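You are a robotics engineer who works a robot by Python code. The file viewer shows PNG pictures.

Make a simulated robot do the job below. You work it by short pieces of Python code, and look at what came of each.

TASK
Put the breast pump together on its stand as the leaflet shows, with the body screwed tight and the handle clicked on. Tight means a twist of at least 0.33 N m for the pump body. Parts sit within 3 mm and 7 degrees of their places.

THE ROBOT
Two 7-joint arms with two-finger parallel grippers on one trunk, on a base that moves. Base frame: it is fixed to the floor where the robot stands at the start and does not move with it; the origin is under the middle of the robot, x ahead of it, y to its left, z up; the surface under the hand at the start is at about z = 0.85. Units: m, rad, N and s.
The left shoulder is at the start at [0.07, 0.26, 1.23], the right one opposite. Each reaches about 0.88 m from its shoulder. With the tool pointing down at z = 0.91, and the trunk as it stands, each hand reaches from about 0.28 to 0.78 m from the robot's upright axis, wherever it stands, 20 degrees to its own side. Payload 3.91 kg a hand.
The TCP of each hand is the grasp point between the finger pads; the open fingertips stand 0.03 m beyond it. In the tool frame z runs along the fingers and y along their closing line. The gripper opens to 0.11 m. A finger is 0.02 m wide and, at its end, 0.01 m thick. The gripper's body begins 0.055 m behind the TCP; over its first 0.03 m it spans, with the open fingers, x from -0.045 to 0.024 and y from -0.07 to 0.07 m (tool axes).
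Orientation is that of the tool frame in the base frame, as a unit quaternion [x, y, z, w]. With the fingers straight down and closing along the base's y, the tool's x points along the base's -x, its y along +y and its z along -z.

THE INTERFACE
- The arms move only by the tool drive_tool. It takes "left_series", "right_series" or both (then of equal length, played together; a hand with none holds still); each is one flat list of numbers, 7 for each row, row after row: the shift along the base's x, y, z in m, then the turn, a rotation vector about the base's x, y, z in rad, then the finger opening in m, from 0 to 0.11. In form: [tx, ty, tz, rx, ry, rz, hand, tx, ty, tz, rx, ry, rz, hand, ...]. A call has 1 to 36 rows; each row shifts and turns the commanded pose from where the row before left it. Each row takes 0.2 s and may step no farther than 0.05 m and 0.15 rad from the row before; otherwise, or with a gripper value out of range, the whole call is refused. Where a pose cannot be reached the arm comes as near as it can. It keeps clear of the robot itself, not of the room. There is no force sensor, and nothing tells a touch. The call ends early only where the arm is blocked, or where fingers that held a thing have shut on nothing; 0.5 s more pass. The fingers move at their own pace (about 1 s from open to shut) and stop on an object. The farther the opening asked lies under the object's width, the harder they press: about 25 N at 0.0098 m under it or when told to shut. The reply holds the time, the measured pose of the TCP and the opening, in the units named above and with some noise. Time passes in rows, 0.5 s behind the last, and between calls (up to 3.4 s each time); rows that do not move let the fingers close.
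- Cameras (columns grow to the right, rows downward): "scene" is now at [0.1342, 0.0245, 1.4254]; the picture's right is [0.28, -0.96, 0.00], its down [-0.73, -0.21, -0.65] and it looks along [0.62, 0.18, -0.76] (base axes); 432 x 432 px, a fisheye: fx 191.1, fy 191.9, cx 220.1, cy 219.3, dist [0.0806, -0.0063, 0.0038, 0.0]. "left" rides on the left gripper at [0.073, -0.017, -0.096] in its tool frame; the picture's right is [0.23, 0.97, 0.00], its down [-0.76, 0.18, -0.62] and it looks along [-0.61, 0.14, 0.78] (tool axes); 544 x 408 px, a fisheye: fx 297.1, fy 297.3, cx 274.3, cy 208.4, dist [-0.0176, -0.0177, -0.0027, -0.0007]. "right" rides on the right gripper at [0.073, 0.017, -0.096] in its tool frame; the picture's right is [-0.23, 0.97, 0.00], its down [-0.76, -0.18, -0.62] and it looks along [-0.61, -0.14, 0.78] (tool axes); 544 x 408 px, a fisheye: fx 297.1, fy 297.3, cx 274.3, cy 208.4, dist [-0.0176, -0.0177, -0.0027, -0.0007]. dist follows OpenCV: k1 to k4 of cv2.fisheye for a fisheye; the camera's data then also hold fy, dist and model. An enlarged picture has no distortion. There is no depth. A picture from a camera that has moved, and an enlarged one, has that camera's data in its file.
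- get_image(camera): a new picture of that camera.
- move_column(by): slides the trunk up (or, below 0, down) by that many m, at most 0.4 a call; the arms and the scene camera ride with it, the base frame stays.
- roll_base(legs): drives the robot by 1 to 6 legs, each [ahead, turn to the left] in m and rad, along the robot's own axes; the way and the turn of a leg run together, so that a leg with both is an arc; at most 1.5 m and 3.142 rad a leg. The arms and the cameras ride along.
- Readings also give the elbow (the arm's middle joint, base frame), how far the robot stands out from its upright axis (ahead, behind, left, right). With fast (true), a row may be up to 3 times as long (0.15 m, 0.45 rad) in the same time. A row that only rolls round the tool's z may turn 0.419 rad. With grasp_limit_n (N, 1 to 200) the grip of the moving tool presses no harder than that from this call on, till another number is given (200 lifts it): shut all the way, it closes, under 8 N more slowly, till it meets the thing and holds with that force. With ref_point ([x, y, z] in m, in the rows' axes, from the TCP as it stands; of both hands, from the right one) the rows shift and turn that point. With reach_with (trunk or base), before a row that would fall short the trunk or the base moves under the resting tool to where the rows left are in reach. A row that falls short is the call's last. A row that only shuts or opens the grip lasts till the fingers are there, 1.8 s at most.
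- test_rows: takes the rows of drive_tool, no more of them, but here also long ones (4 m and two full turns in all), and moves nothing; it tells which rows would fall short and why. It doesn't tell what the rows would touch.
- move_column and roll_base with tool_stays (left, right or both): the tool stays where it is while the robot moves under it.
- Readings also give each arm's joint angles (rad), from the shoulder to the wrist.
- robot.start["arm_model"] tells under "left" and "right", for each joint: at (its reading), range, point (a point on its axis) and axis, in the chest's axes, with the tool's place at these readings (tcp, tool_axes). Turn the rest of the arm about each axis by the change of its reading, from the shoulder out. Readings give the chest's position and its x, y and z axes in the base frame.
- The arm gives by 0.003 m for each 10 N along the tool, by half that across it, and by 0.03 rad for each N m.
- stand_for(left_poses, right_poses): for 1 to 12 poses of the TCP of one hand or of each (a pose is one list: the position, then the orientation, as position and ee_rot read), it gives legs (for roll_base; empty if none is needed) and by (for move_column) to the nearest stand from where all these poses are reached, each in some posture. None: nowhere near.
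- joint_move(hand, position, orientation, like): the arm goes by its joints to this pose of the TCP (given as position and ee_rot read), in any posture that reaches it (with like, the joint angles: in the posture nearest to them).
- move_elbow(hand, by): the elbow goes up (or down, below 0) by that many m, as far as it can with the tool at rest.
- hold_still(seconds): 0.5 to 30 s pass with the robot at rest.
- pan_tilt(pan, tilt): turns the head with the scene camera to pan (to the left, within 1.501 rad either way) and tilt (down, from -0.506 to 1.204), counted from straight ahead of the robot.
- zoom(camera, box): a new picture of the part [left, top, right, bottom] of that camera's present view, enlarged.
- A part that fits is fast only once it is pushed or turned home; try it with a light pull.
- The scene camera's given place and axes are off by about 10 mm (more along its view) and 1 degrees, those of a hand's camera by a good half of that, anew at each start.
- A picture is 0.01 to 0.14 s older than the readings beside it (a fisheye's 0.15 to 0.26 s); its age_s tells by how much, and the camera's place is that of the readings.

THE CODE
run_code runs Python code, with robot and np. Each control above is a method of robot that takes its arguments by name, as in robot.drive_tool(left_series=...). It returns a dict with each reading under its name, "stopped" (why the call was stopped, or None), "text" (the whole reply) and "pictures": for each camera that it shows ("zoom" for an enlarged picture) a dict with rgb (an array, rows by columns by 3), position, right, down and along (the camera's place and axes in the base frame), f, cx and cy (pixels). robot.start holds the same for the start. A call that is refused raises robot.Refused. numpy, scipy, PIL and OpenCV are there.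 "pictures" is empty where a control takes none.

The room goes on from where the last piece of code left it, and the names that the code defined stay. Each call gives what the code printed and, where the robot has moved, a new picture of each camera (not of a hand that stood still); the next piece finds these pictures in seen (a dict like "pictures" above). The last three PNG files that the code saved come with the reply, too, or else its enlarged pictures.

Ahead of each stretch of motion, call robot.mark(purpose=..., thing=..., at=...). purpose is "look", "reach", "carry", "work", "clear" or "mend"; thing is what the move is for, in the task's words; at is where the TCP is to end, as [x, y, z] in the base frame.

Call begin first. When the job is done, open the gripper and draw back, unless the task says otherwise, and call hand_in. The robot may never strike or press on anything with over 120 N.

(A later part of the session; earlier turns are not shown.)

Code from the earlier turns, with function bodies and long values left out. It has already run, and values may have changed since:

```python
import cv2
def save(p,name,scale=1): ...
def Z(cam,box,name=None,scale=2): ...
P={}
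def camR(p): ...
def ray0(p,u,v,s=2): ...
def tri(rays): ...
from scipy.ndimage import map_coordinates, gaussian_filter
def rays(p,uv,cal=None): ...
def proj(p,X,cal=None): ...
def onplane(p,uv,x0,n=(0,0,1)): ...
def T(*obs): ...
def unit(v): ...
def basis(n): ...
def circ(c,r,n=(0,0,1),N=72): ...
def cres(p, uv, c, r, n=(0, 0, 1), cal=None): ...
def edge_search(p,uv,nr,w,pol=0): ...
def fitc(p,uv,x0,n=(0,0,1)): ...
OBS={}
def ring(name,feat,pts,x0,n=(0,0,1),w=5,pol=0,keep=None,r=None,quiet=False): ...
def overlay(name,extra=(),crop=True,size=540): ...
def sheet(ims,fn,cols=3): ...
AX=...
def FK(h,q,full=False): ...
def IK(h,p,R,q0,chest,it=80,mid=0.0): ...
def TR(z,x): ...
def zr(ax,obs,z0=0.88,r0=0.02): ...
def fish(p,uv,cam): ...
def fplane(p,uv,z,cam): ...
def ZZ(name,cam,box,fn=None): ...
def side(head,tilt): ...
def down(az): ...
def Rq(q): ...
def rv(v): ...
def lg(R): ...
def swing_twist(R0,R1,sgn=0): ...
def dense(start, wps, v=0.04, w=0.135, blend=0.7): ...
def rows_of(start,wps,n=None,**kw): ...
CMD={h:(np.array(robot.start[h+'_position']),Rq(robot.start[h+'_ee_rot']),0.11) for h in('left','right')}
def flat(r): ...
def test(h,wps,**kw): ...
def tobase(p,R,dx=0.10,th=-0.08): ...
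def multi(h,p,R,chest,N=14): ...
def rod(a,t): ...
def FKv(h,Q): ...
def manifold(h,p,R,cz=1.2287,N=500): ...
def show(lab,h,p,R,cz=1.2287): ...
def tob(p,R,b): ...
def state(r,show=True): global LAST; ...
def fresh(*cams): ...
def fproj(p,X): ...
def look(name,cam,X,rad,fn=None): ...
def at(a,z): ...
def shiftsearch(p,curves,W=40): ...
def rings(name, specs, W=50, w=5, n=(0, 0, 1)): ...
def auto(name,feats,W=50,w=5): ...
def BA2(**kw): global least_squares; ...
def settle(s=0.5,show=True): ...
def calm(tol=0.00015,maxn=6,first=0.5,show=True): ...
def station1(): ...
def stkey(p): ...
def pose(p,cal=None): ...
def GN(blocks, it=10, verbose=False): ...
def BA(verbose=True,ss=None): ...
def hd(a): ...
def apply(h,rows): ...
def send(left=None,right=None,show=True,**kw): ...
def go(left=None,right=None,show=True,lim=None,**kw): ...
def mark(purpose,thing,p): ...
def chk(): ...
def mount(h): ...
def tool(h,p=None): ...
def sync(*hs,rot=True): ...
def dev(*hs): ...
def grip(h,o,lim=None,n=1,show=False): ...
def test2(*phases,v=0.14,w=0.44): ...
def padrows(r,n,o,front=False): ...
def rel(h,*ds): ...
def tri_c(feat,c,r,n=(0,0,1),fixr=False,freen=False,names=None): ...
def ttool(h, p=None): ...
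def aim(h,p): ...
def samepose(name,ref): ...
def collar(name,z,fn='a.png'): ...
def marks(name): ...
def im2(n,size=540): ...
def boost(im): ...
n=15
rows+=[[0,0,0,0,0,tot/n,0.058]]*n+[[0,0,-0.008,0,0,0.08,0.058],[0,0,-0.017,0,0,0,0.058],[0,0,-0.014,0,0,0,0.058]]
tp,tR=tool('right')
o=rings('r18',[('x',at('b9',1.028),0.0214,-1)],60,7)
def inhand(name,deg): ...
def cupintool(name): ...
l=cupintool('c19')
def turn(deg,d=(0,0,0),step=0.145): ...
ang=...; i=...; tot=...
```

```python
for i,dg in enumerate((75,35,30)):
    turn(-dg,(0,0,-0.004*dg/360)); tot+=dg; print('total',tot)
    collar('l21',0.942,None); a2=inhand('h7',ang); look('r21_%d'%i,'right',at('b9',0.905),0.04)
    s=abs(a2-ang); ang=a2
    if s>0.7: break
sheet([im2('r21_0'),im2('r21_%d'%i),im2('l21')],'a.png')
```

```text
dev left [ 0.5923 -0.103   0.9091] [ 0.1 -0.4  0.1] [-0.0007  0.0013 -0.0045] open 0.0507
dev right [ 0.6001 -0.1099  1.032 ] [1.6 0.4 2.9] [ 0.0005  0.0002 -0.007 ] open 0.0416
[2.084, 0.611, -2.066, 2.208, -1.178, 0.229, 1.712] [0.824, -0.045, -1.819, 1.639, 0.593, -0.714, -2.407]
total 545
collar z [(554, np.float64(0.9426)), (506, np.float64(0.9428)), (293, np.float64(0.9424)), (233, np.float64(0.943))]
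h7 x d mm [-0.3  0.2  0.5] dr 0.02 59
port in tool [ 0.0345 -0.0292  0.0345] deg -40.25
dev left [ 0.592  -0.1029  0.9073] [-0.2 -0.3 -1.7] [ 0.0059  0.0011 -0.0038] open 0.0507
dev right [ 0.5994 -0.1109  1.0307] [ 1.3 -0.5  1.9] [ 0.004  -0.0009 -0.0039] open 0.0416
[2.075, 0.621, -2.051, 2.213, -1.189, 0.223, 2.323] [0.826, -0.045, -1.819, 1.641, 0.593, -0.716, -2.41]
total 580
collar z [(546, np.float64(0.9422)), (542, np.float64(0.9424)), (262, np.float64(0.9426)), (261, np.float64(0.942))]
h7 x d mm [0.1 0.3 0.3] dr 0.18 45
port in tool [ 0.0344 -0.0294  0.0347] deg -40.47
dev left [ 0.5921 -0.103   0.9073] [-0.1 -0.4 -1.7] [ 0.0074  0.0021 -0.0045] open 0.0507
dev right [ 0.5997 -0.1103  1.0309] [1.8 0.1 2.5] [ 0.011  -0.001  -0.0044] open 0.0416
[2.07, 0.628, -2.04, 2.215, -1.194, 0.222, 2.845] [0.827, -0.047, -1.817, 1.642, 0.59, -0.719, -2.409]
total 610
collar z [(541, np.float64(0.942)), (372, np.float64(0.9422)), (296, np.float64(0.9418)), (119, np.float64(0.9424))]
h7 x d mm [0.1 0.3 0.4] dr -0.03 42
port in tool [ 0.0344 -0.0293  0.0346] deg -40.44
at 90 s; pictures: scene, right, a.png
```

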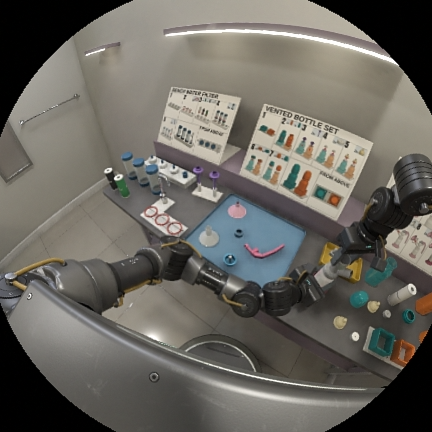

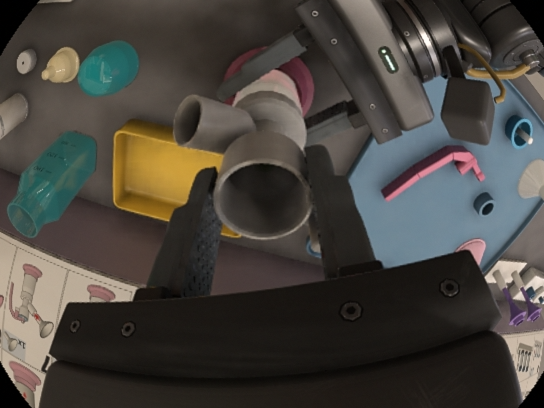

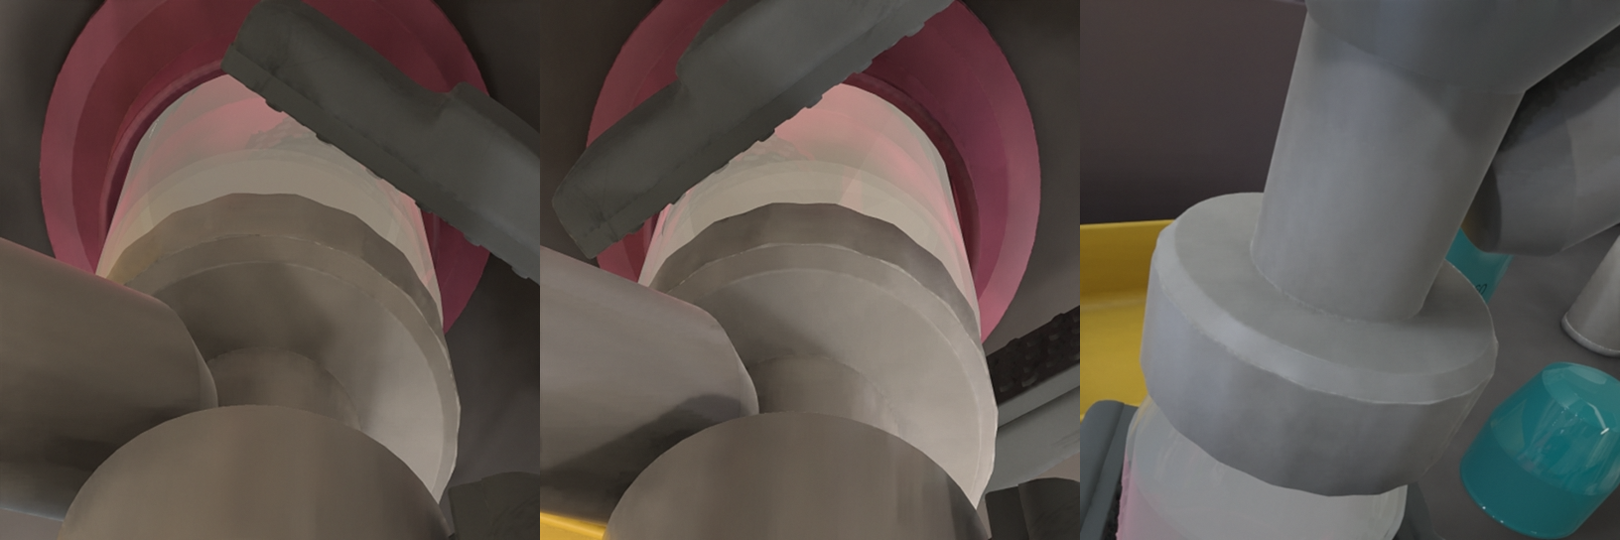

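```python
mark('work','pump body (new grip for the last turn)',at('b9',1.029))
grip('right',0.058)
rows=[[0,0,0.02,0,0,0.03,0.058],[0,0,0.023,0,0,0.12,0.058]]
a=np.radians(220)-0.15-0.08; n=10
rows+=[[0,0,0,0,0,a/n,0.058]]*n+[[0.0003,0.0015,-0.008,0,0,0.08,0.058],[0,0,-0.02,0,0,0,0.058],[0,0,-0.016,0,0,0,0.058]]
send(right=rows); settle(show=False); dev()
l=cupintool('c22'); collar('l22',0.942,None)
```

```text
right opening 0.058
stopped: None t 93.8 chest [0.118, 0.0147, 1.23]
left [ 0.5925 -0.1025  0.9091] err mm [0.3 0.1 0.1] rot err [-0.004   0.0033 -0.004 ] open 0.0507 q [ 0.83 -0.04 -1.82  1.64  0.59 -0.72 -2.4 ] el [0.39 0.31 0.97]
right [ 0.5994 -0.1094  1.0277] err mm [ 1.2 -0.5  0.3] rot err [-0.0038 -0.0051  0.0009] open 0.058 q [ 2.12  0.59 -2.13  2.22 -1.12  0.22 -0.99] el [ 0.58 -0.33  1.39]
dev left [ 0.5914 -0.1031  0.908 ] [-0.8 -0.5 -1. ] [-0.0015  0.0037 -0.0036] open 0.0507
dev right [ 0.5981 -0.1097  1.0261] [-0.1 -0.8 -1.3] [-0.002  -0.0047  0.0016] open 0.058
c22 c22 d mm [-0.4 -2.   0. ] dr 0.06 22
c22 [ 0.5978 -0.1115  1.0214] r 0.0214  [('c22', 0.8)]
cup in tool [-0.0018  0.0003  0.0047]
collar z [(596, np.float64(0.942)), (429, np.float64(0.9422)), (328, np.float64(0.9418)), (125, np.float64(0.9424))]
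at 94 s; pictures: scene, right, 384_zoom.png, 385_zoom.png
```

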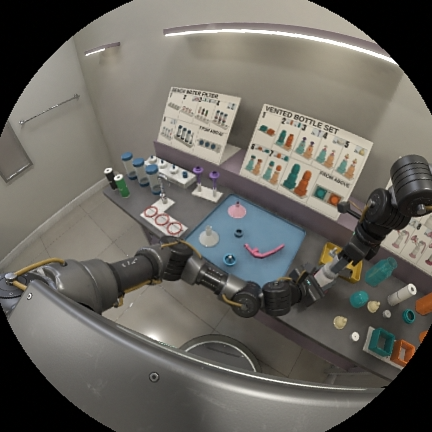

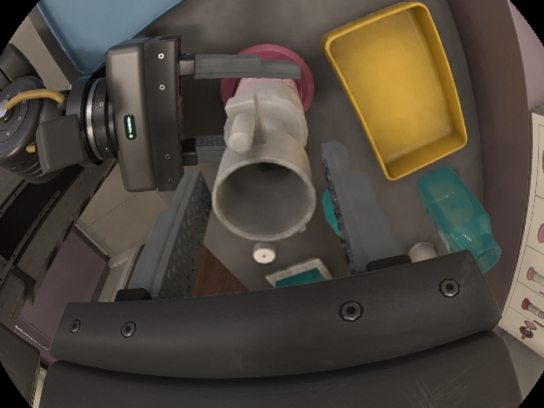

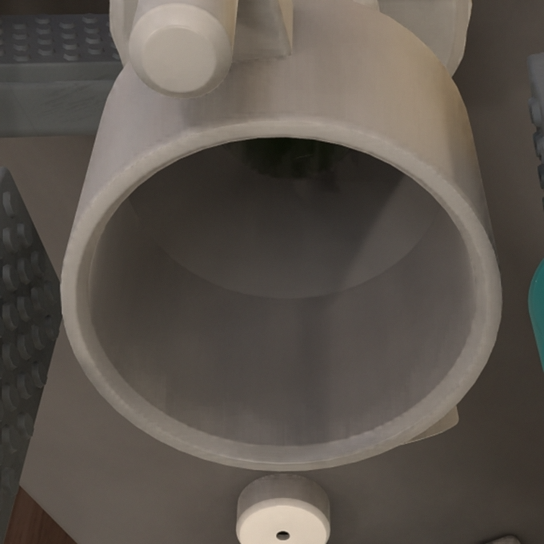

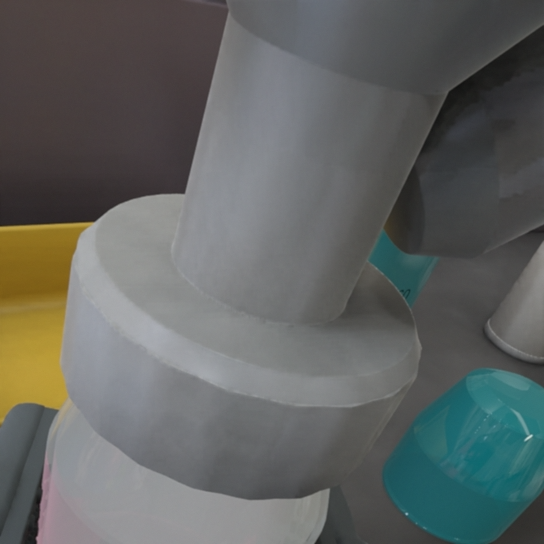

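```python
d=CMD['right'][1]@np.r_[l[:2],0]*0.85
send(right=[np.r_[d,0,0,0,0.0]]+[[0]*7]*3,show=False,grasp_limit_n=18); fresh(); dev(); print(LAST['right_joint angles'])
l=cupintool('c23')
def pinang(name,deg):
    ZZ(name,'right',[205,95,305,165]); p=P[name]; tp,tR=ttool('right',p); M=tR@rv([0,0,np.radians(deg)])
    c=tp+tR@l+M@np.array([0.032,0,-0.0077])
    o=rings(name,[('x',c,0.0025,-1)],160,5); q=(o['x'][0]-tp)@tR-l; d=np.degrees(np.arctan2(q[1],q[0])); print('pin',q,'deg %.2f'%d); return d
ang=pinang('p0',0); look('r23','right',at('b9',0.905),0.04)
for i,dg in enumerate((35,35,35,20,20)):
    turn(-dg,(0,0,-0.004*dg/360-(0.001 if i==0 else 0))); tot+=dg; print('total',tot)
    collar('l24',0.942,None); a2=pinang('p1',ang); look('r24_%d'%i,'right',at('b9',0.905),0.04)
    s=abs(a2-ang); ang=a2
    if s>1.0: break
sheet([im2('p0'),im2('p1'),im2('l24'),im2('r23'),im2('r24_%d'%max(0,i-1)),im2('r24_%d'%i)],'a.png')
```

```text
dev left [ 0.5912 -0.103   0.908 ] [-1.  -0.4 -1. ] [-0.0011  0.003  -0.0035] open 0.0507
dev right [ 0.5971 -0.1118  1.0272] [-0.8 -1.4 -0.3] [-0.003  -0.005  -0.0013] open 0.0429
[2.115, 0.593, -2.131, 2.218, -1.124, 0.213, -0.986]
c23 c23 d mm [-0.9 -0.9  0. ] dr 0.12 19
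c23 [ 0.5965 -0.1123  1.0227] r 0.0214  [('c23', 0.7)]
cup in tool [-0.0007 -0.0004  0.0044]
p0 x d mm [ 0.2  4.9 -0. ] dr 0.00 10
pin [ 0.0366 -0.0015 -0.0077] deg -2.38
dev left [ 0.5916 -0.1032  0.908 ] [-0.5 -0.6 -1. ] [ 0.0001  0.0049 -0.0033] open 0.0507
dev right [ 0.5972 -0.1114  1.0262] [-0.8 -0.5  0.1] [-0.0019  0.     -0.0044] open 0.0429
[2.103, 0.599, -2.115, 2.215, -1.136, 0.216, -0.375] [0.826, -0.045, -1.815, 1.641, 0.59, -0.717, -2.403]
total 645
collar z [(595, np.float64(0.9416)), (392, np.float64(0.9418)), (337, np.float64(0.9414)), (138, np.float64(0.942))]
p1 x d mm [ 2.2  0.2 -0. ] dr 0.49 50
pin [ 0.0339 -0.0002 -0.0077] deg -0.34
at 98 s; pictures: scene, right, a.png
```

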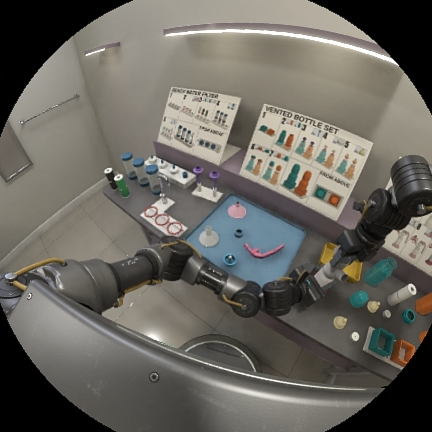

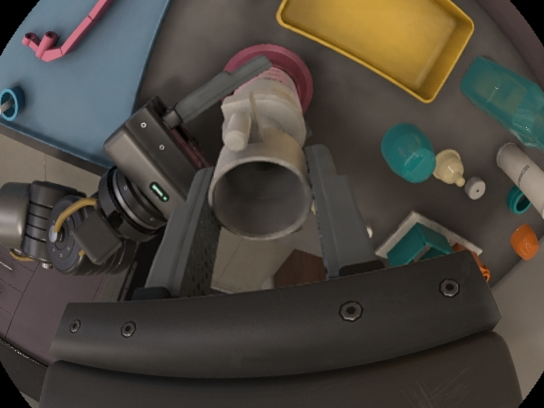

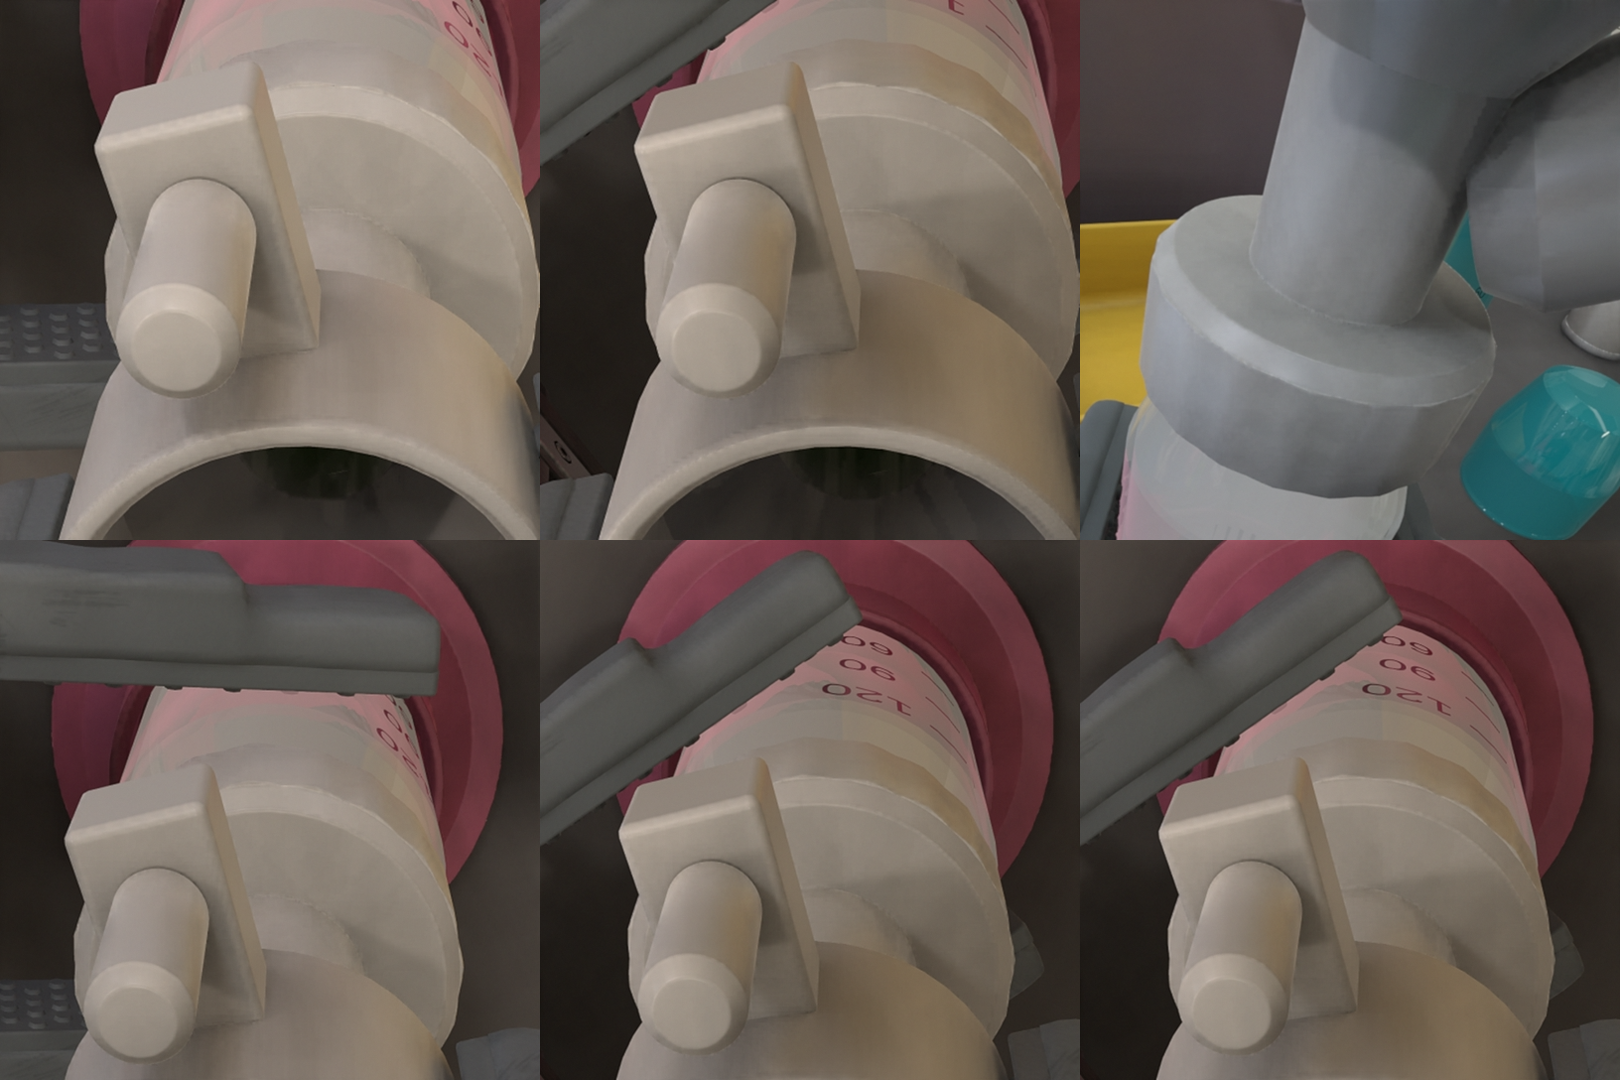

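```python
def gray(im): f=im.astype(np.float32).mean(2); return f-gaussian_filter(f,6)
def pinslip():
    ZZ('p1','right',[205,95,305,165]); t=gray(P['p0']['rgb'])[280:405,115:250]; m=cv2.matchTemplate(gray(P['p1']['rgb']),t,cv2.TM_CCOEFF_NORMED); _,v,_,(x,y)=cv2.minMaxLoc(m)
    print('pin shift px',x-115,y-280,round(v,2)); return (x-115)/10.
def unwrap(name):
    a=np.radians(np.arange(-60,60,0.25)); z=np.arange(0.925,0.875,-0.0002); A,Zz=np.meshgrid(a,z)
    X=np.c_[AX['b9'][0]+0.026*np.cos(A).ravel(),AX['b9'][1]+0.026*np.sin(A).ravel(),Zz.ravel()]; uv=((proj(P[name],X)+.5)/2-.5).astype(np.float32)
    return cv2.remap(P[name]['rgb'],uv[:,0].reshape(A.shape),uv[:,1].reshape(A.shape),cv2.INTER_LINEAR)
UW=[unwrap('r20_1'),unwrap('r24_0')]
for i,dg in enumerate((35,35,20,20)):
    turn(-dg,(0,0.0003,-0.004*dg/360)); tot+=dg; print('total',tot)
    collar('l24',0.942,None); s=pinslip(); look('r25','right',at('b9',0.905),0.04); UW.append(unwrap('r25'))
    if abs(s)>0.6: break
sheet(UW,'a.png',2); sheet([im2('p1'),im2('l24'),im2('r25')],'b.png')
```

```text
dev left [ 0.5934 -0.104   0.9085] [ 1.2 -1.4 -0.5] [ 0.001   0.0051 -0.004 ] open 0.0507
dev right [ 0.5975 -0.11    1.0254] [-0.5  1.1 -0.2] [-0.0006  0.0034 -0.0016] open 0.0429
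[2.093, 0.6, -2.101, 2.213, -1.147, 0.215, 0.232] [0.826, -0.045, -1.815, 1.639, 0.586, -0.716, -2.402]
total 680
collar z [(547, np.float64(0.9414)), (418, np.float64(0.9412)), (339, np.float64(0.9416)), (172, np.float64(0.941))]
pin shift px 0 0 0.69
dev left [ 0.5913 -0.1033  0.9085] [-0.9 -0.7 -0.5] [ 0.0087  0.003  -0.0066] open 0.0507
dev right [ 0.5965 -0.1091  1.0258] [-1.2  2.   0.5] [ 0.0068  0.0007 -0.0001] open 0.0429
[2.086, 0.609, -2.091, 2.217, -1.152, 0.213, 0.84] [0.829, -0.047, -1.817, 1.641, 0.586, -0.721, -2.407]
total 715
collar z [(561, np.float64(0.9412)), (537, np.float64(0.941)), (283, np.float64(0.9408)), (253, np.float64(0.9414))]
pin shift px 0 1 0.4
dev left [ 0.591  -0.1045  0.9083] [-1.1 -1.8 -0.7] [ 0.0048  0.003  -0.0123] open 0.0507
dev right [ 0.5973 -0.1094  1.025 ] [-0.1  1.5 -0.1] [0.0025 0.0031 0.0082] open 0.0424
[2.087, 0.606, -2.093, 2.211, -1.152, 0.215, 1.18] [0.829, -0.044, -1.817, 1.644, 0.579, -0.712, -2.4]
total 735
collar z [(534, np.float64(0.9412)), (393, np.float64(0.941)), (384, np.float64(0.9414)), (155, np.float64(0.9408))]
pin shift px -38 23 0.44
at 103 s; pictures: scene, right, a.png, b.png
```

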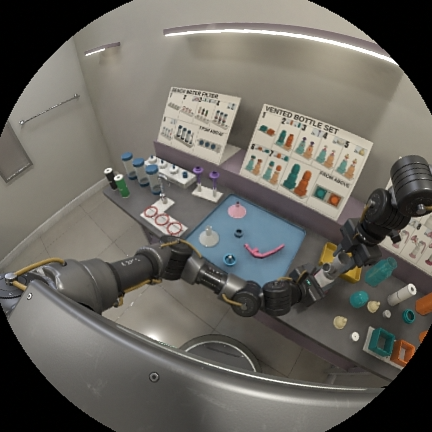

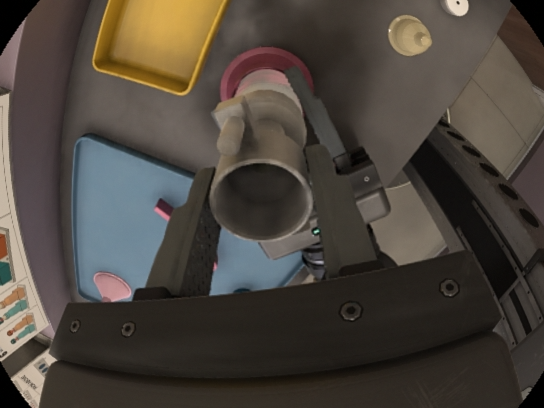

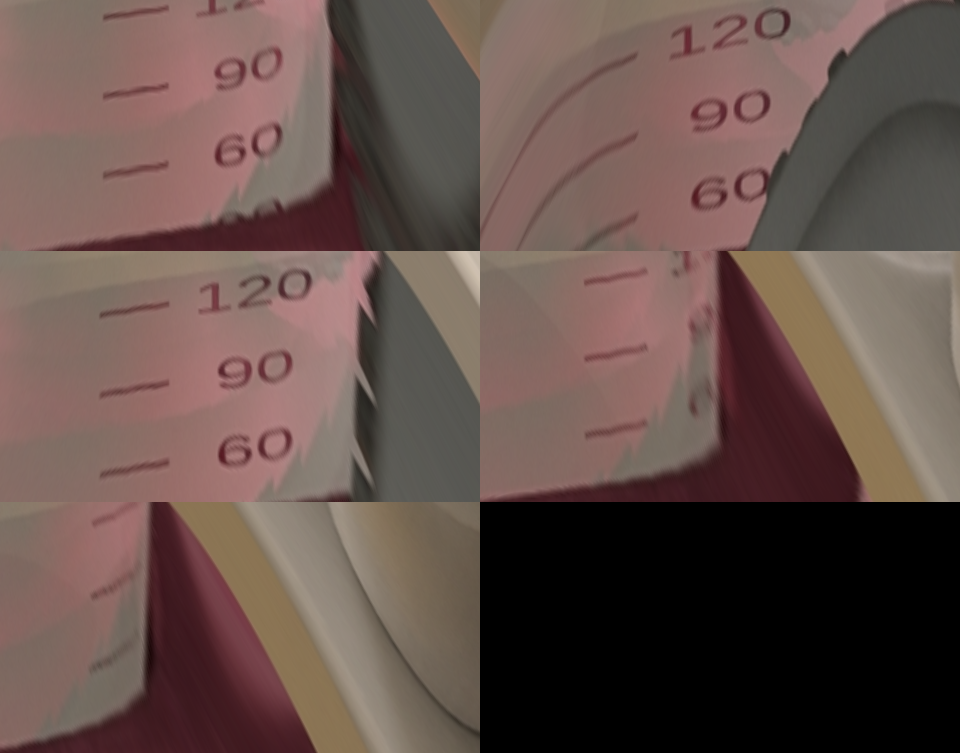

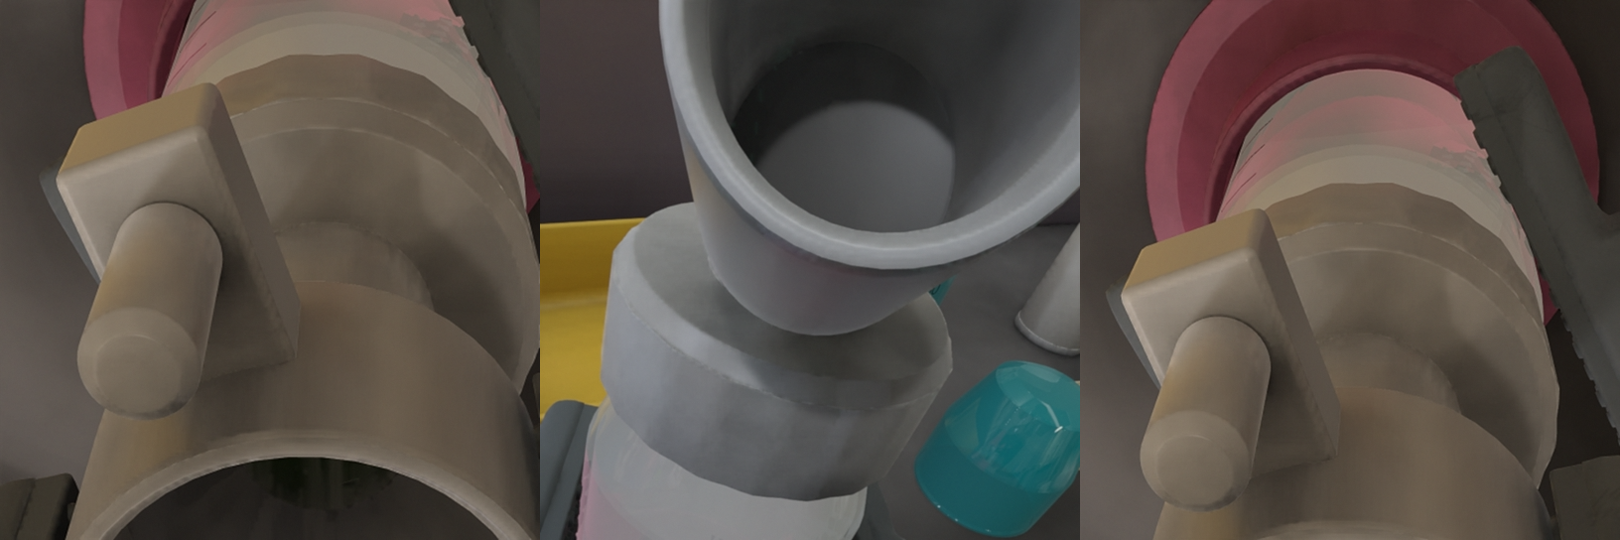

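```python
def bg(name,cam,box): ZZ(name,cam,box)
send(right=[[0]*7]+[[0,0,0,0,0,-np.radians(5),0]]*3,show=False,grasp_limit_n=200); tot+=15
fresh(); dev(); print(LAST['right_joint angles'],LAST['left_joint angles'])
bg('bgR1','right',[90,0,220,100]); bg('bgL1','left',[380,60,500,200])
collar('l26',0.942,None); s=pinslip(); look('r26','right',at('b9',0.905),0.04)
sheet([im2('p1'),im2('l26'),im2('r26')],'b.png')
```

```text
dev left [ 0.5924 -0.1042  0.9098] [ 0.2 -1.5  0.8] [-0.0004  0.0009 -0.0248] open 0.0505
dev right [ 0.5991 -0.1074  1.0243] [ 1.8  3.4 -0.7] [-0.0002  0.0014  0.021 ] open 0.0414
[2.077, 0.607, -2.077, 2.208, -1.166, 0.215, 1.428] [0.833, -0.037, -1.817, 1.646, 0.569, -0.698, -2.391]
collar z [(605, np.float64(0.9414)), (444, np.float64(0.9416)), (367, np.float64(0.9412)), (228, np.float64(0.9418))]
pin shift px -111 60 0.25
at 104 s; pictures: scene, right, b.png
```

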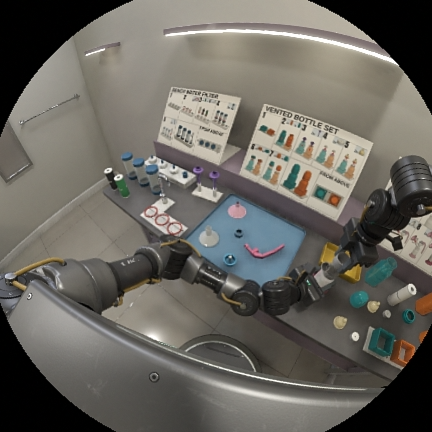

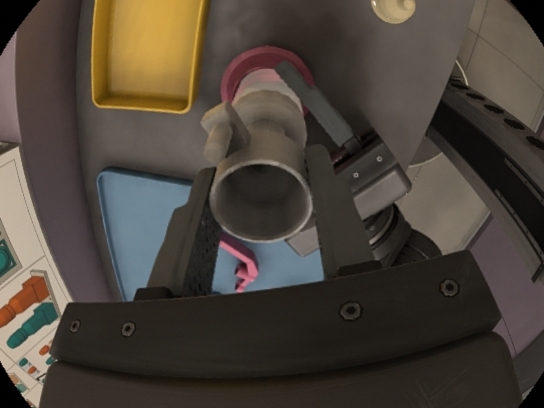

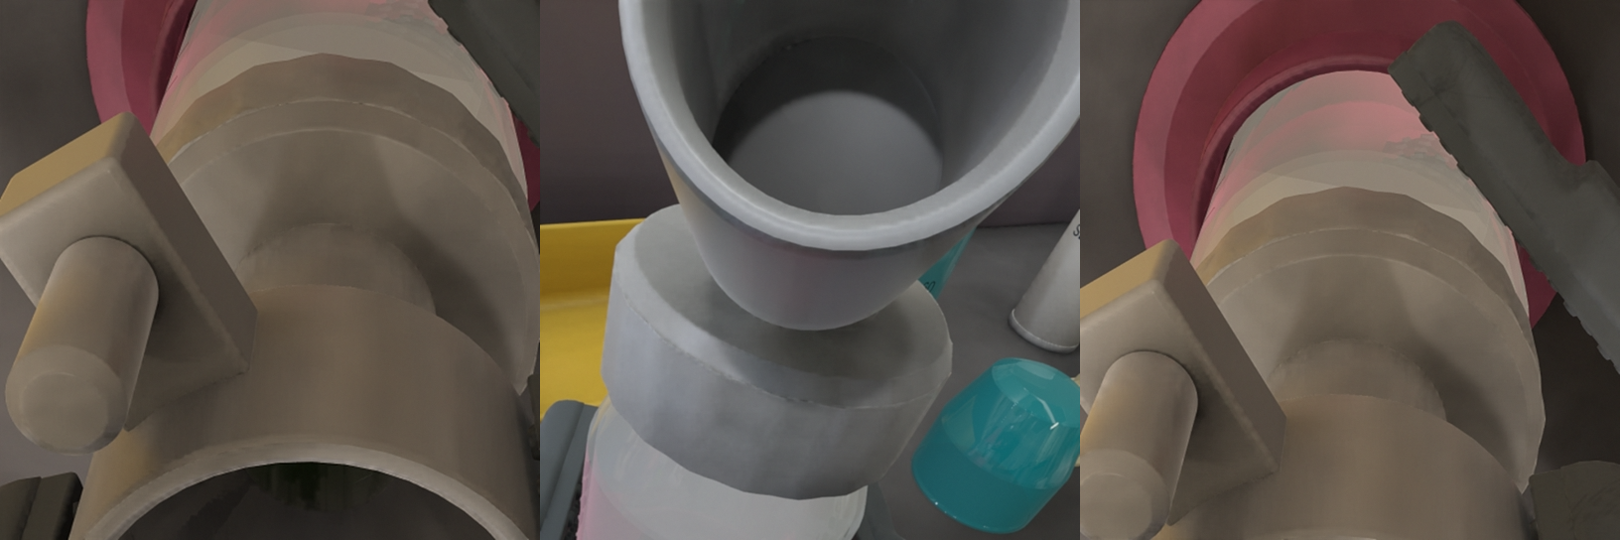

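```python
hu=unit([-0.88,0.47,0]); 
rc=np.array([0.602,0.168,0.864]); sc=np.array([0.603,0.131,0.864])
ring('r11h','h_ringb',[(455,377),(433,410),(485,481),(510,445)],rc,n=hu,w=4)
ring('r11h','h_sockb',[(615,575),(593,615),(625,666),(648,625)],sc,n=hu,w=4)
ring('l_handle','h_ringb',[(872,565),(910,603),(965,620),(995,608)],rc,n=hu,w=4,keep=lambda u,v:v>565+(u-872)*0.36)
ring('l_handle','h_sockb',[(617,520),(655,560),(715,579),(748,570)],sc,n=hu,w=4,keep=lambda u,v:v>520+(u-617)*0.39)
ring('l_handle','h_ringt',[(893,512),(920,495),(1013,560),(985,577),(925,555)],rc+0.008*hu,n=hu,w=4)
ring('l_handle','h_sockt',[(663,372),(690,355),(802,425),(775,441),(700,417)],sc+0.024*hu,n=hu,w=4)
ring('s_dia','h_ringt',[(591,385),(603,371),(646,418),(633,437)],rc+0.008*hu,n=hu,w=3)
rb,_,n1=tri_c('h_ringb',rc,0.008,hu,freen=True); sb,_,n2=tri_c('h_sockb',sc,0.008,hu,freen=True); rt,_,n3=tri_c('h_ringt',rc+0.008*hu,0.008,hu,freen=True)
HP={}
for k,o in {'tip_o':[('l_handle',203,829),('r2_handle',171,377)],'tip_i':[('l_handle',244,851),('r2_handle',179,419)],
 'k2_o':[('l_handle',267,605),('r2_handle',493,450),('r11h',860,858)],'k2_i':[('l_handle',326,641),('r2_handle',492,497),('r11h',861,826)],
 'k1_o':[('l_handle',412,379),('r2_handle',803,568),('r11h',622,783)],'k1_i':[('l_handle',467,444),('r2_handle',777,610),('r11h',633,755)],
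 'top_o':[('l_handle',572,348),('r2_handle',906,675)],'top_i':[('l_handle',651,384),('r2_handle',913,731),('r11h',478,651)]}.items():
    HP[k],e=T(*o); print(k,HP[k],e)
hr=unit(sb-rb); hu=unit(n1+n2+n3); hr=unit(hr-hu*(hr@hu)); hl=np.cross(hu,hr); HM=np.array([hr,hl,hu]).T; print(HM)
print('ring b',(rb-sb)@HM,'ring t',(rt-sb)@HM)
for k in HP: print(k,(HP[k]-sb)@HM)
```

```text
r11h h_ringb c [0.6009 0.166  0.8579] r 0.0094 n 40 rms 0.70
r11h h_sockb c [0.6016 0.1283 0.8555] r 0.0097 n 47 rms 0.63
l_handle h_ringb c [0.6021 0.1681 0.8691] r 0.0093 n 29 rms 0.50
l_handle h_sockb c [0.604  0.1329 0.8701] r 0.0089 n 30 rms 0.52
l_handle h_ringt c [0.5952 0.1723 0.8694] r 0.0088 n 41 rms 0.66
l_handle h_sockt c [0.5819 0.1424 0.8681] r 0.0086 n 33 rms 0.48
s_dia h_ringt c [0.593  0.1681 0.8691] r 0.0087 n 47 rms 0.55
h_ringb [0.6051 0.1657 0.8633] r 0.0091 [-0.9038  0.4279  0.0024] [('r11h', 0.6), ('l_handle', 0.3)]
h_sockb [0.611  0.1293 0.8654] r 0.0077 [-0.8764  0.207  -0.4348] [('r11h', 7.0), ('l_handle', 6.2)]
h_ringt [0.5978 0.1695 0.8633] r 0.0089 [-0.8934  0.4492 -0.0028] [('l_handle', 0.8), ('s_dia', 0.7)]
tip_o [0.671  0.0492 0.8715] [0.0, 0.0]
tip_i [0.6735 0.0548 0.872 ] [0.0001, 0.0001]
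k2_o [0.6286 0.0704 0.8717] [0.0001, 0.0002, 0.0002]
k2_i [0.633  0.0772 0.8711] [0.0, 0.0, 0.0001]
k1_o [0.5887 0.1    0.8709] [0.0002, 0.0002, 0.0001]
k1_i [0.5961 0.1056 0.8714] [0.0004, 0.0004, 0.0003]
top_o [0.5792 0.1227 0.8703] [0.0003, 0.0003]
top_i [0.5816 0.1329 0.8711] [0.0002, 0.0002, 0.0003]
[[-0.372  -0.1481 -0.9163]
 [-0.9279  0.0316  0.3716]
 [-0.0261  0.9885 -0.1491]]
ring b [-0.0316  0.      0.0192] ring t [-0.0324  0.0011  0.0274]
tip_o [ 0.0518 -0.0053 -0.0857]
tip_i [ 0.0456 -0.0051 -0.086 ]
k2_o [ 0.048   0.0018 -0.039 ]
k2_i [ 0.04    0.0008 -0.0404]
k1_o [0.0353 0.0078 0.0087]
k1_i [0.0273 0.0074 0.0039]
top_o [0.0178 0.0093 0.026 ]
top_i [0.0074 0.0101 0.0274]
at 104 s; pictures: none, as the robot has not moved
```

```python
hu=unit([-0.9,0.436,0])
sb,rs,n2=tri_c('h_sockb',[0.6056,0.130,0.8635],0.009,hu)
print([k for k in OBS if k[1]=='h_sockb'])
for nm in('r11h','l_handle'): tri_c('h_sockb',[0.6056,0.130,0.8635],0.009,hu,fixr=True,names=[nm])
hr=np.array([-hu[1],hu[0],0]); sb0=rb+0.032*hr-0.018*hu
sheet([overlay(n,extra=[circ(sb0,0.009,hu),circ(rb,0.009,hu),circ(rb+0.032*hr+0.008*hu,0.009,hu)]) for n in('r11h','l_handle','r2_handle')],'a.png')
```

```text
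h_sockb [0.6074 0.1293 0.8632] r 0.0090  [('r11h', 1.1), ('l_handle', 0.7)]
[('r11h', 'h_sockb'), ('l_handle', 'h_sockb')]
h_sockb [0.6093 0.1298 0.8654] r 0.0090  [('r11h', 0.9)]
h_sockb [0.6102 0.1257 0.8573] r 0.0090  [('l_handle', 0.2)]
at 104 s; pictures: a.png
```

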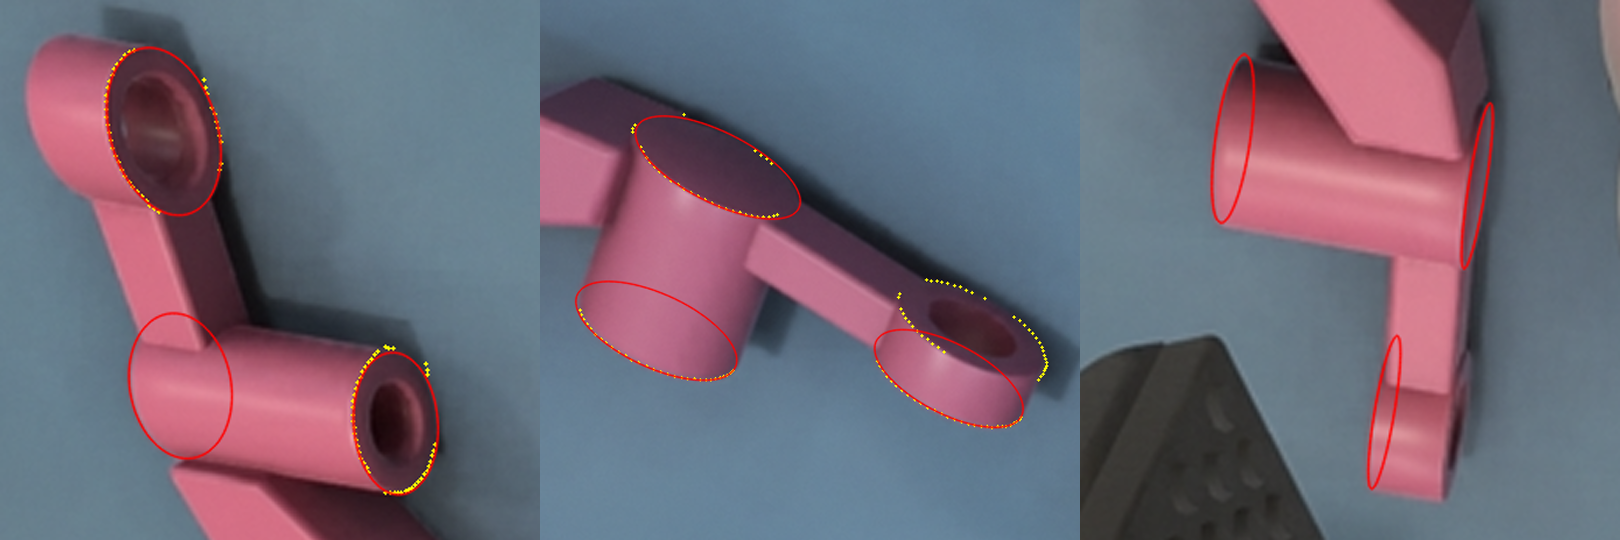

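```python
BASE=(0.1174,0.0158,0.257); sb=sb0
for phi in(245,255,265):
    n=hd(phi)*np.cos(np.radians(35))+[0,0,np.sin(np.radians(35))]; pm=at('b9',0.993)+0.0458*hd(phi)
    for dist in(0.05,0.10): show('ins %d %.2f'%(phi,dist),'right',*tob(pm+n*dist,side(phi-180,35),BASE))
    show('hplace %d'%phi,'left',*tob(at('b9',1.02)+0.066*hd(phi-180)-0.015*hd(phi-270),side(phi-270,45),BASE))
show('hpick','left',*tob([0.60,0.095,0.88],side(-30,45),BASE))
```

```text
ins 245 0.05 n=150
    j5<-.6 mg 0.01 [-0.6   1.42  0.46  2.5  -0.62 -0.09 -1.74] el [ 0.07 -0.64  1.18]
    mid mg 0.02 [-0.26  1.84 -0.36  2.49  0.01 -0.11 -1.85] el [ 0.12 -0.63  1.31]
    j5>.6 mg 0.01 [-0.63  2.22 -0.47  2.5   0.61 -0.09 -1.96] el [ 0.22 -0.57  1.39]
ins 245 0.10 n=47
    mid mg 0.00 [ 0.22  1.94 -0.82  2.51  0.01  0.04 -1.85] el [ 0.06 -0.62  1.35]
hplace 245 n=60
    j5<-.6 mg 0.18 [ 1.61 -0.22 -1.62  1.77 -1.25 -0.72 -0.37] el [0.43 0.15 1.24]
    mid mg 0.07 [ 0.56 -0.33 -0.93  1.85  0.11 -1.69 -2.89] el [0.27 0.11 0.94]
    j5>.6 mg 0.10 [ 0.76 -0.3  -1.25  1.79  1.04 -1.74  2.87] el [0.32 0.12 0.98]
ins 255 0.05 n=150
    j5<-.6 mg 0.15 [-0.45  1.49  0.3   2.36 -0.6   0.15 -1.88] el [ 0.09 -0.64  1.2 ]
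    mid mg 0.16 [-0.38  1.91 -0.25  2.36  0.03  0.14 -1.91] el [ 0.14 -0.62  1.33]
    j5>.6 mg 0.15 [-0.65  2.29 -0.46  2.36  0.62  0.15 -1.93] el [ 0.24 -0.55  1.4 ]
ins 255 0.10 n=175
    j5<-.6 mg 0.16 [ 1.6   1.73 -1.69  2.36 -0.61  0.3  -1.88] el [ 0.04 -0.64  1.22]
    mid mg 0.16 [ 0.01  1.97 -0.61  2.35  0.02  0.29 -1.91] el [ 0.09 -0.62  1.36]
    j5>.6 mg 0.16 [-0.48  2.34 -0.69  2.36  0.68  0.3  -1.93] el [ 0.21 -0.55  1.44]
hplace 255 n=53
    j5<-.6 mg 0.07 [ 1.7  -0.33 -1.69  1.76 -1.39 -0.69  0.  ] el [0.41 0.11 1.27]
    mid mg 0.16 [ 0.8  -0.24 -1.27  1.85  0.52 -1.79 -2.73] el [0.33 0.14 0.98]
    j5>.6 mg 0.16 [ 0.83 -0.24 -1.31  1.84  0.63 -1.8  -2.79] el [0.34 0.14 0.99]
ins 265 0.05 n=139
    j5<-.6 mg 0.30 [ 0.14  1.2   0.08  2.21 -1.13  0.33 -2.04] el [ 0.12 -0.61  1.1 ]
    mid mg 0.29 [ 1.06  1.52 -1.23  2.22 -0.6   0.36 -2.01] el [ 0.12 -0.64  1.21]
    j5>.6 mg 0.23 [-0.7   2.34 -0.4   2.22  0.62  0.35 -1.92] el [ 0.25 -0.54  1.41]
ins 265 0.10 n=179
    j5<-.6 mg 0.33 [-0.09  1.29  0.35  2.18 -1.12  0.47 -2.06] el [ 0.09 -0.63  1.13]
    mid mg 0.32 [ 0.74  1.64 -0.88  2.19 -0.6   0.5  -2.02] el [ 0.08 -0.64  1.25]
    j5>.6 mg 0.24 [ 2.31  0.52  2.33  2.18  1.22  0.46 -1.86] el [ 0.32 -0.47  1.43]
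hplace 265 n=50
    j5<-.6 mg 0.02 [ 0.61 -0.38 -0.92  1.83 -0.62 -1.91 -1.92] el [0.28 0.1  0.96]
    mid mg 0.12 [ 0.77 -0.28 -1.19  1.85  0.   -1.89 -2.2 ] el [0.33 0.13 0.98]
    j5>.6 mg 0.09 [ 0.96 -0.25 -1.46  1.83  0.62 -1.91 -2.47] el [0.37 0.14 1.03]
hpick n=104
    j5<-.6 mg 0.59 [ 0.96  0.29 -1.35  1.92 -0.87 -0.96 -1.4 ] el [0.38 0.34 1.02]
    mid mg 0.58 [ 1.34  0.24 -1.87  1.94 -0.58 -0.86 -1.11] el [0.43 0.32 1.13]
at 104 s; pictures: none, as the robot has not moved
```

```python
mark('clear','bottle',CMD['left'][0])
grip('left',0.075); settle(show=False); dev(); print(LAST['right_joint angles'],LAST['left_joint angles'])
bg('bgR2','right',[90,0,220,100]); bg('bgL2','left',[380,60,500,200])
for a_,b_ in(('bgR1','bgR2'),('bgL1','bgL2')):
    print(a_,cv2.phaseCorrelate(gray(P[a_]['rgb']),gray(P[b_]['rgb'])),P[a_]['f'])
l=cupintool('c27')
look('s27','scene',at('b9',0.9),0.06,'a.png')
```

```text
left opening 0.0747
dev left [ 0.591  -0.104   0.9079] [-1.2 -1.3 -1.1] [0.0005 0.001  0.0011] open 0.0747
dev right [ 0.598  -0.1088  1.0256] [0.7 2.  0.6] [-0.0013  0.0014 -0.0017] open 0.0413
[2.077, 0.607, -2.079, 2.208, -1.168, 0.215, 1.45] [0.822, -0.049, -1.82, 1.641, 0.607, -0.719, -2.417]
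bgR1 ((6.158293677042366, 20.070944560183364), 0.3342376579473048) 704.1
bgL1 ((18.572492932258626, 9.808515517423757), 0.15423864034222967) 707.8
c27 c27 d mm [-0.3  2.8  0. ] dr 0.22 29
c27 [ 0.5978 -0.1068  1.0216] r 0.0214  [('c27', 1.0)]
cup in tool [-0.002  -0.0005  0.004 ]
at 106 s; pictures: scene, left, a.png
```

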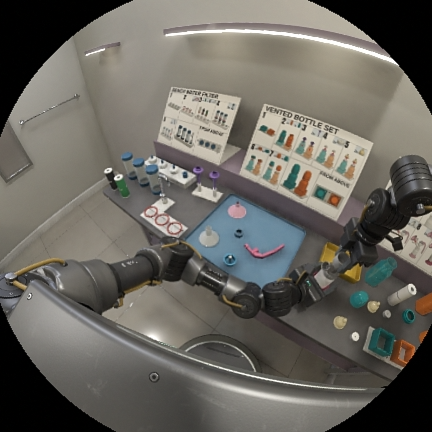

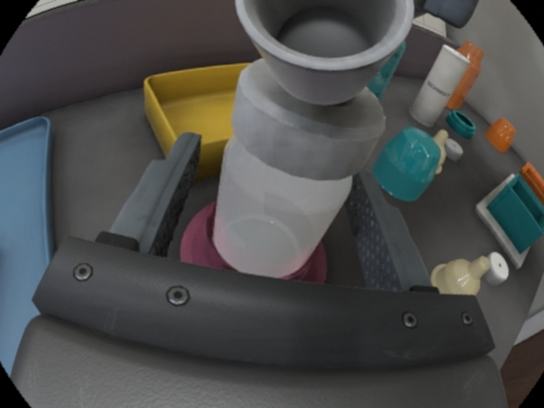

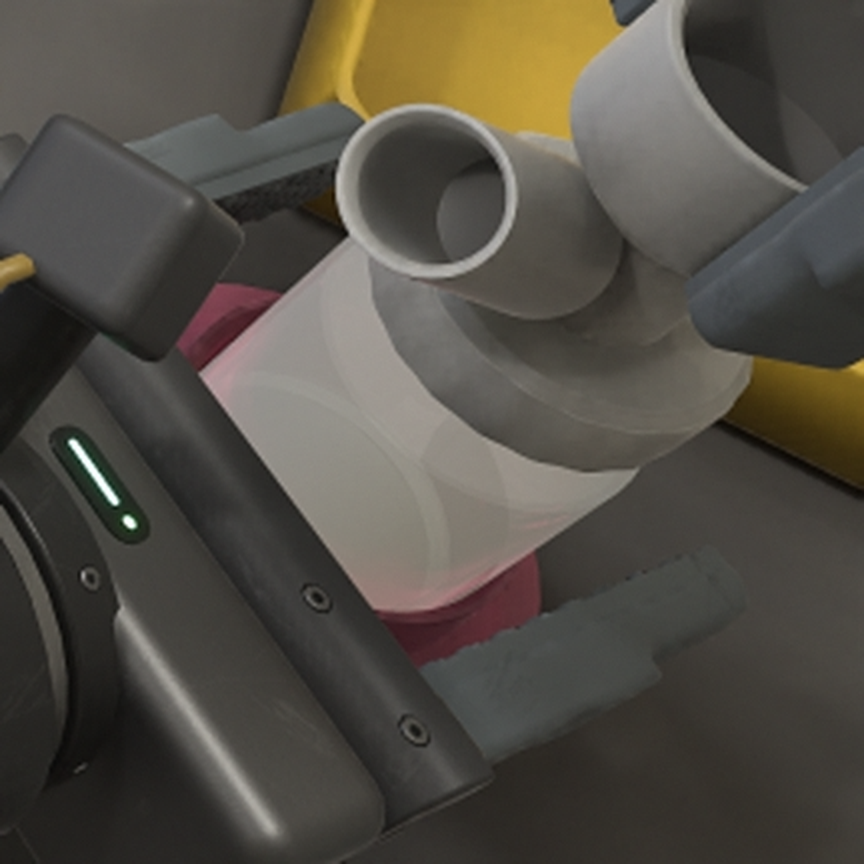

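```python
l=np.array([-0.0013,-0.0003,0.004])
mark('work','pump body with bottle (turn the port to the right)',CMD['right'][0])
turn(138.5,(0.0003,-0.0003,0.0005))
look('r28','right',at('b9',0.88),0.055,'a.png'); look('l28','left',at('b9',0.885),0.05,'b.png')
```

```text
dev left [ 0.5911 -0.1041  0.9079] [-1.1 -1.5 -1.1] [0.0005 0.001  0.0008] open 0.0747
dev right [ 0.5991 -0.1082  1.0261] [0.8 0.6 0.6] [-0.0045 -0.0062  0.0043] open 0.0413
[2.121, 0.579, -2.145, 2.213, -1.108, 0.211, -0.962] [0.824, -0.049, -1.82, 1.642, 0.606, -0.721, -2.417]
at 110 s; pictures: scene, right, a.png, b.png
```

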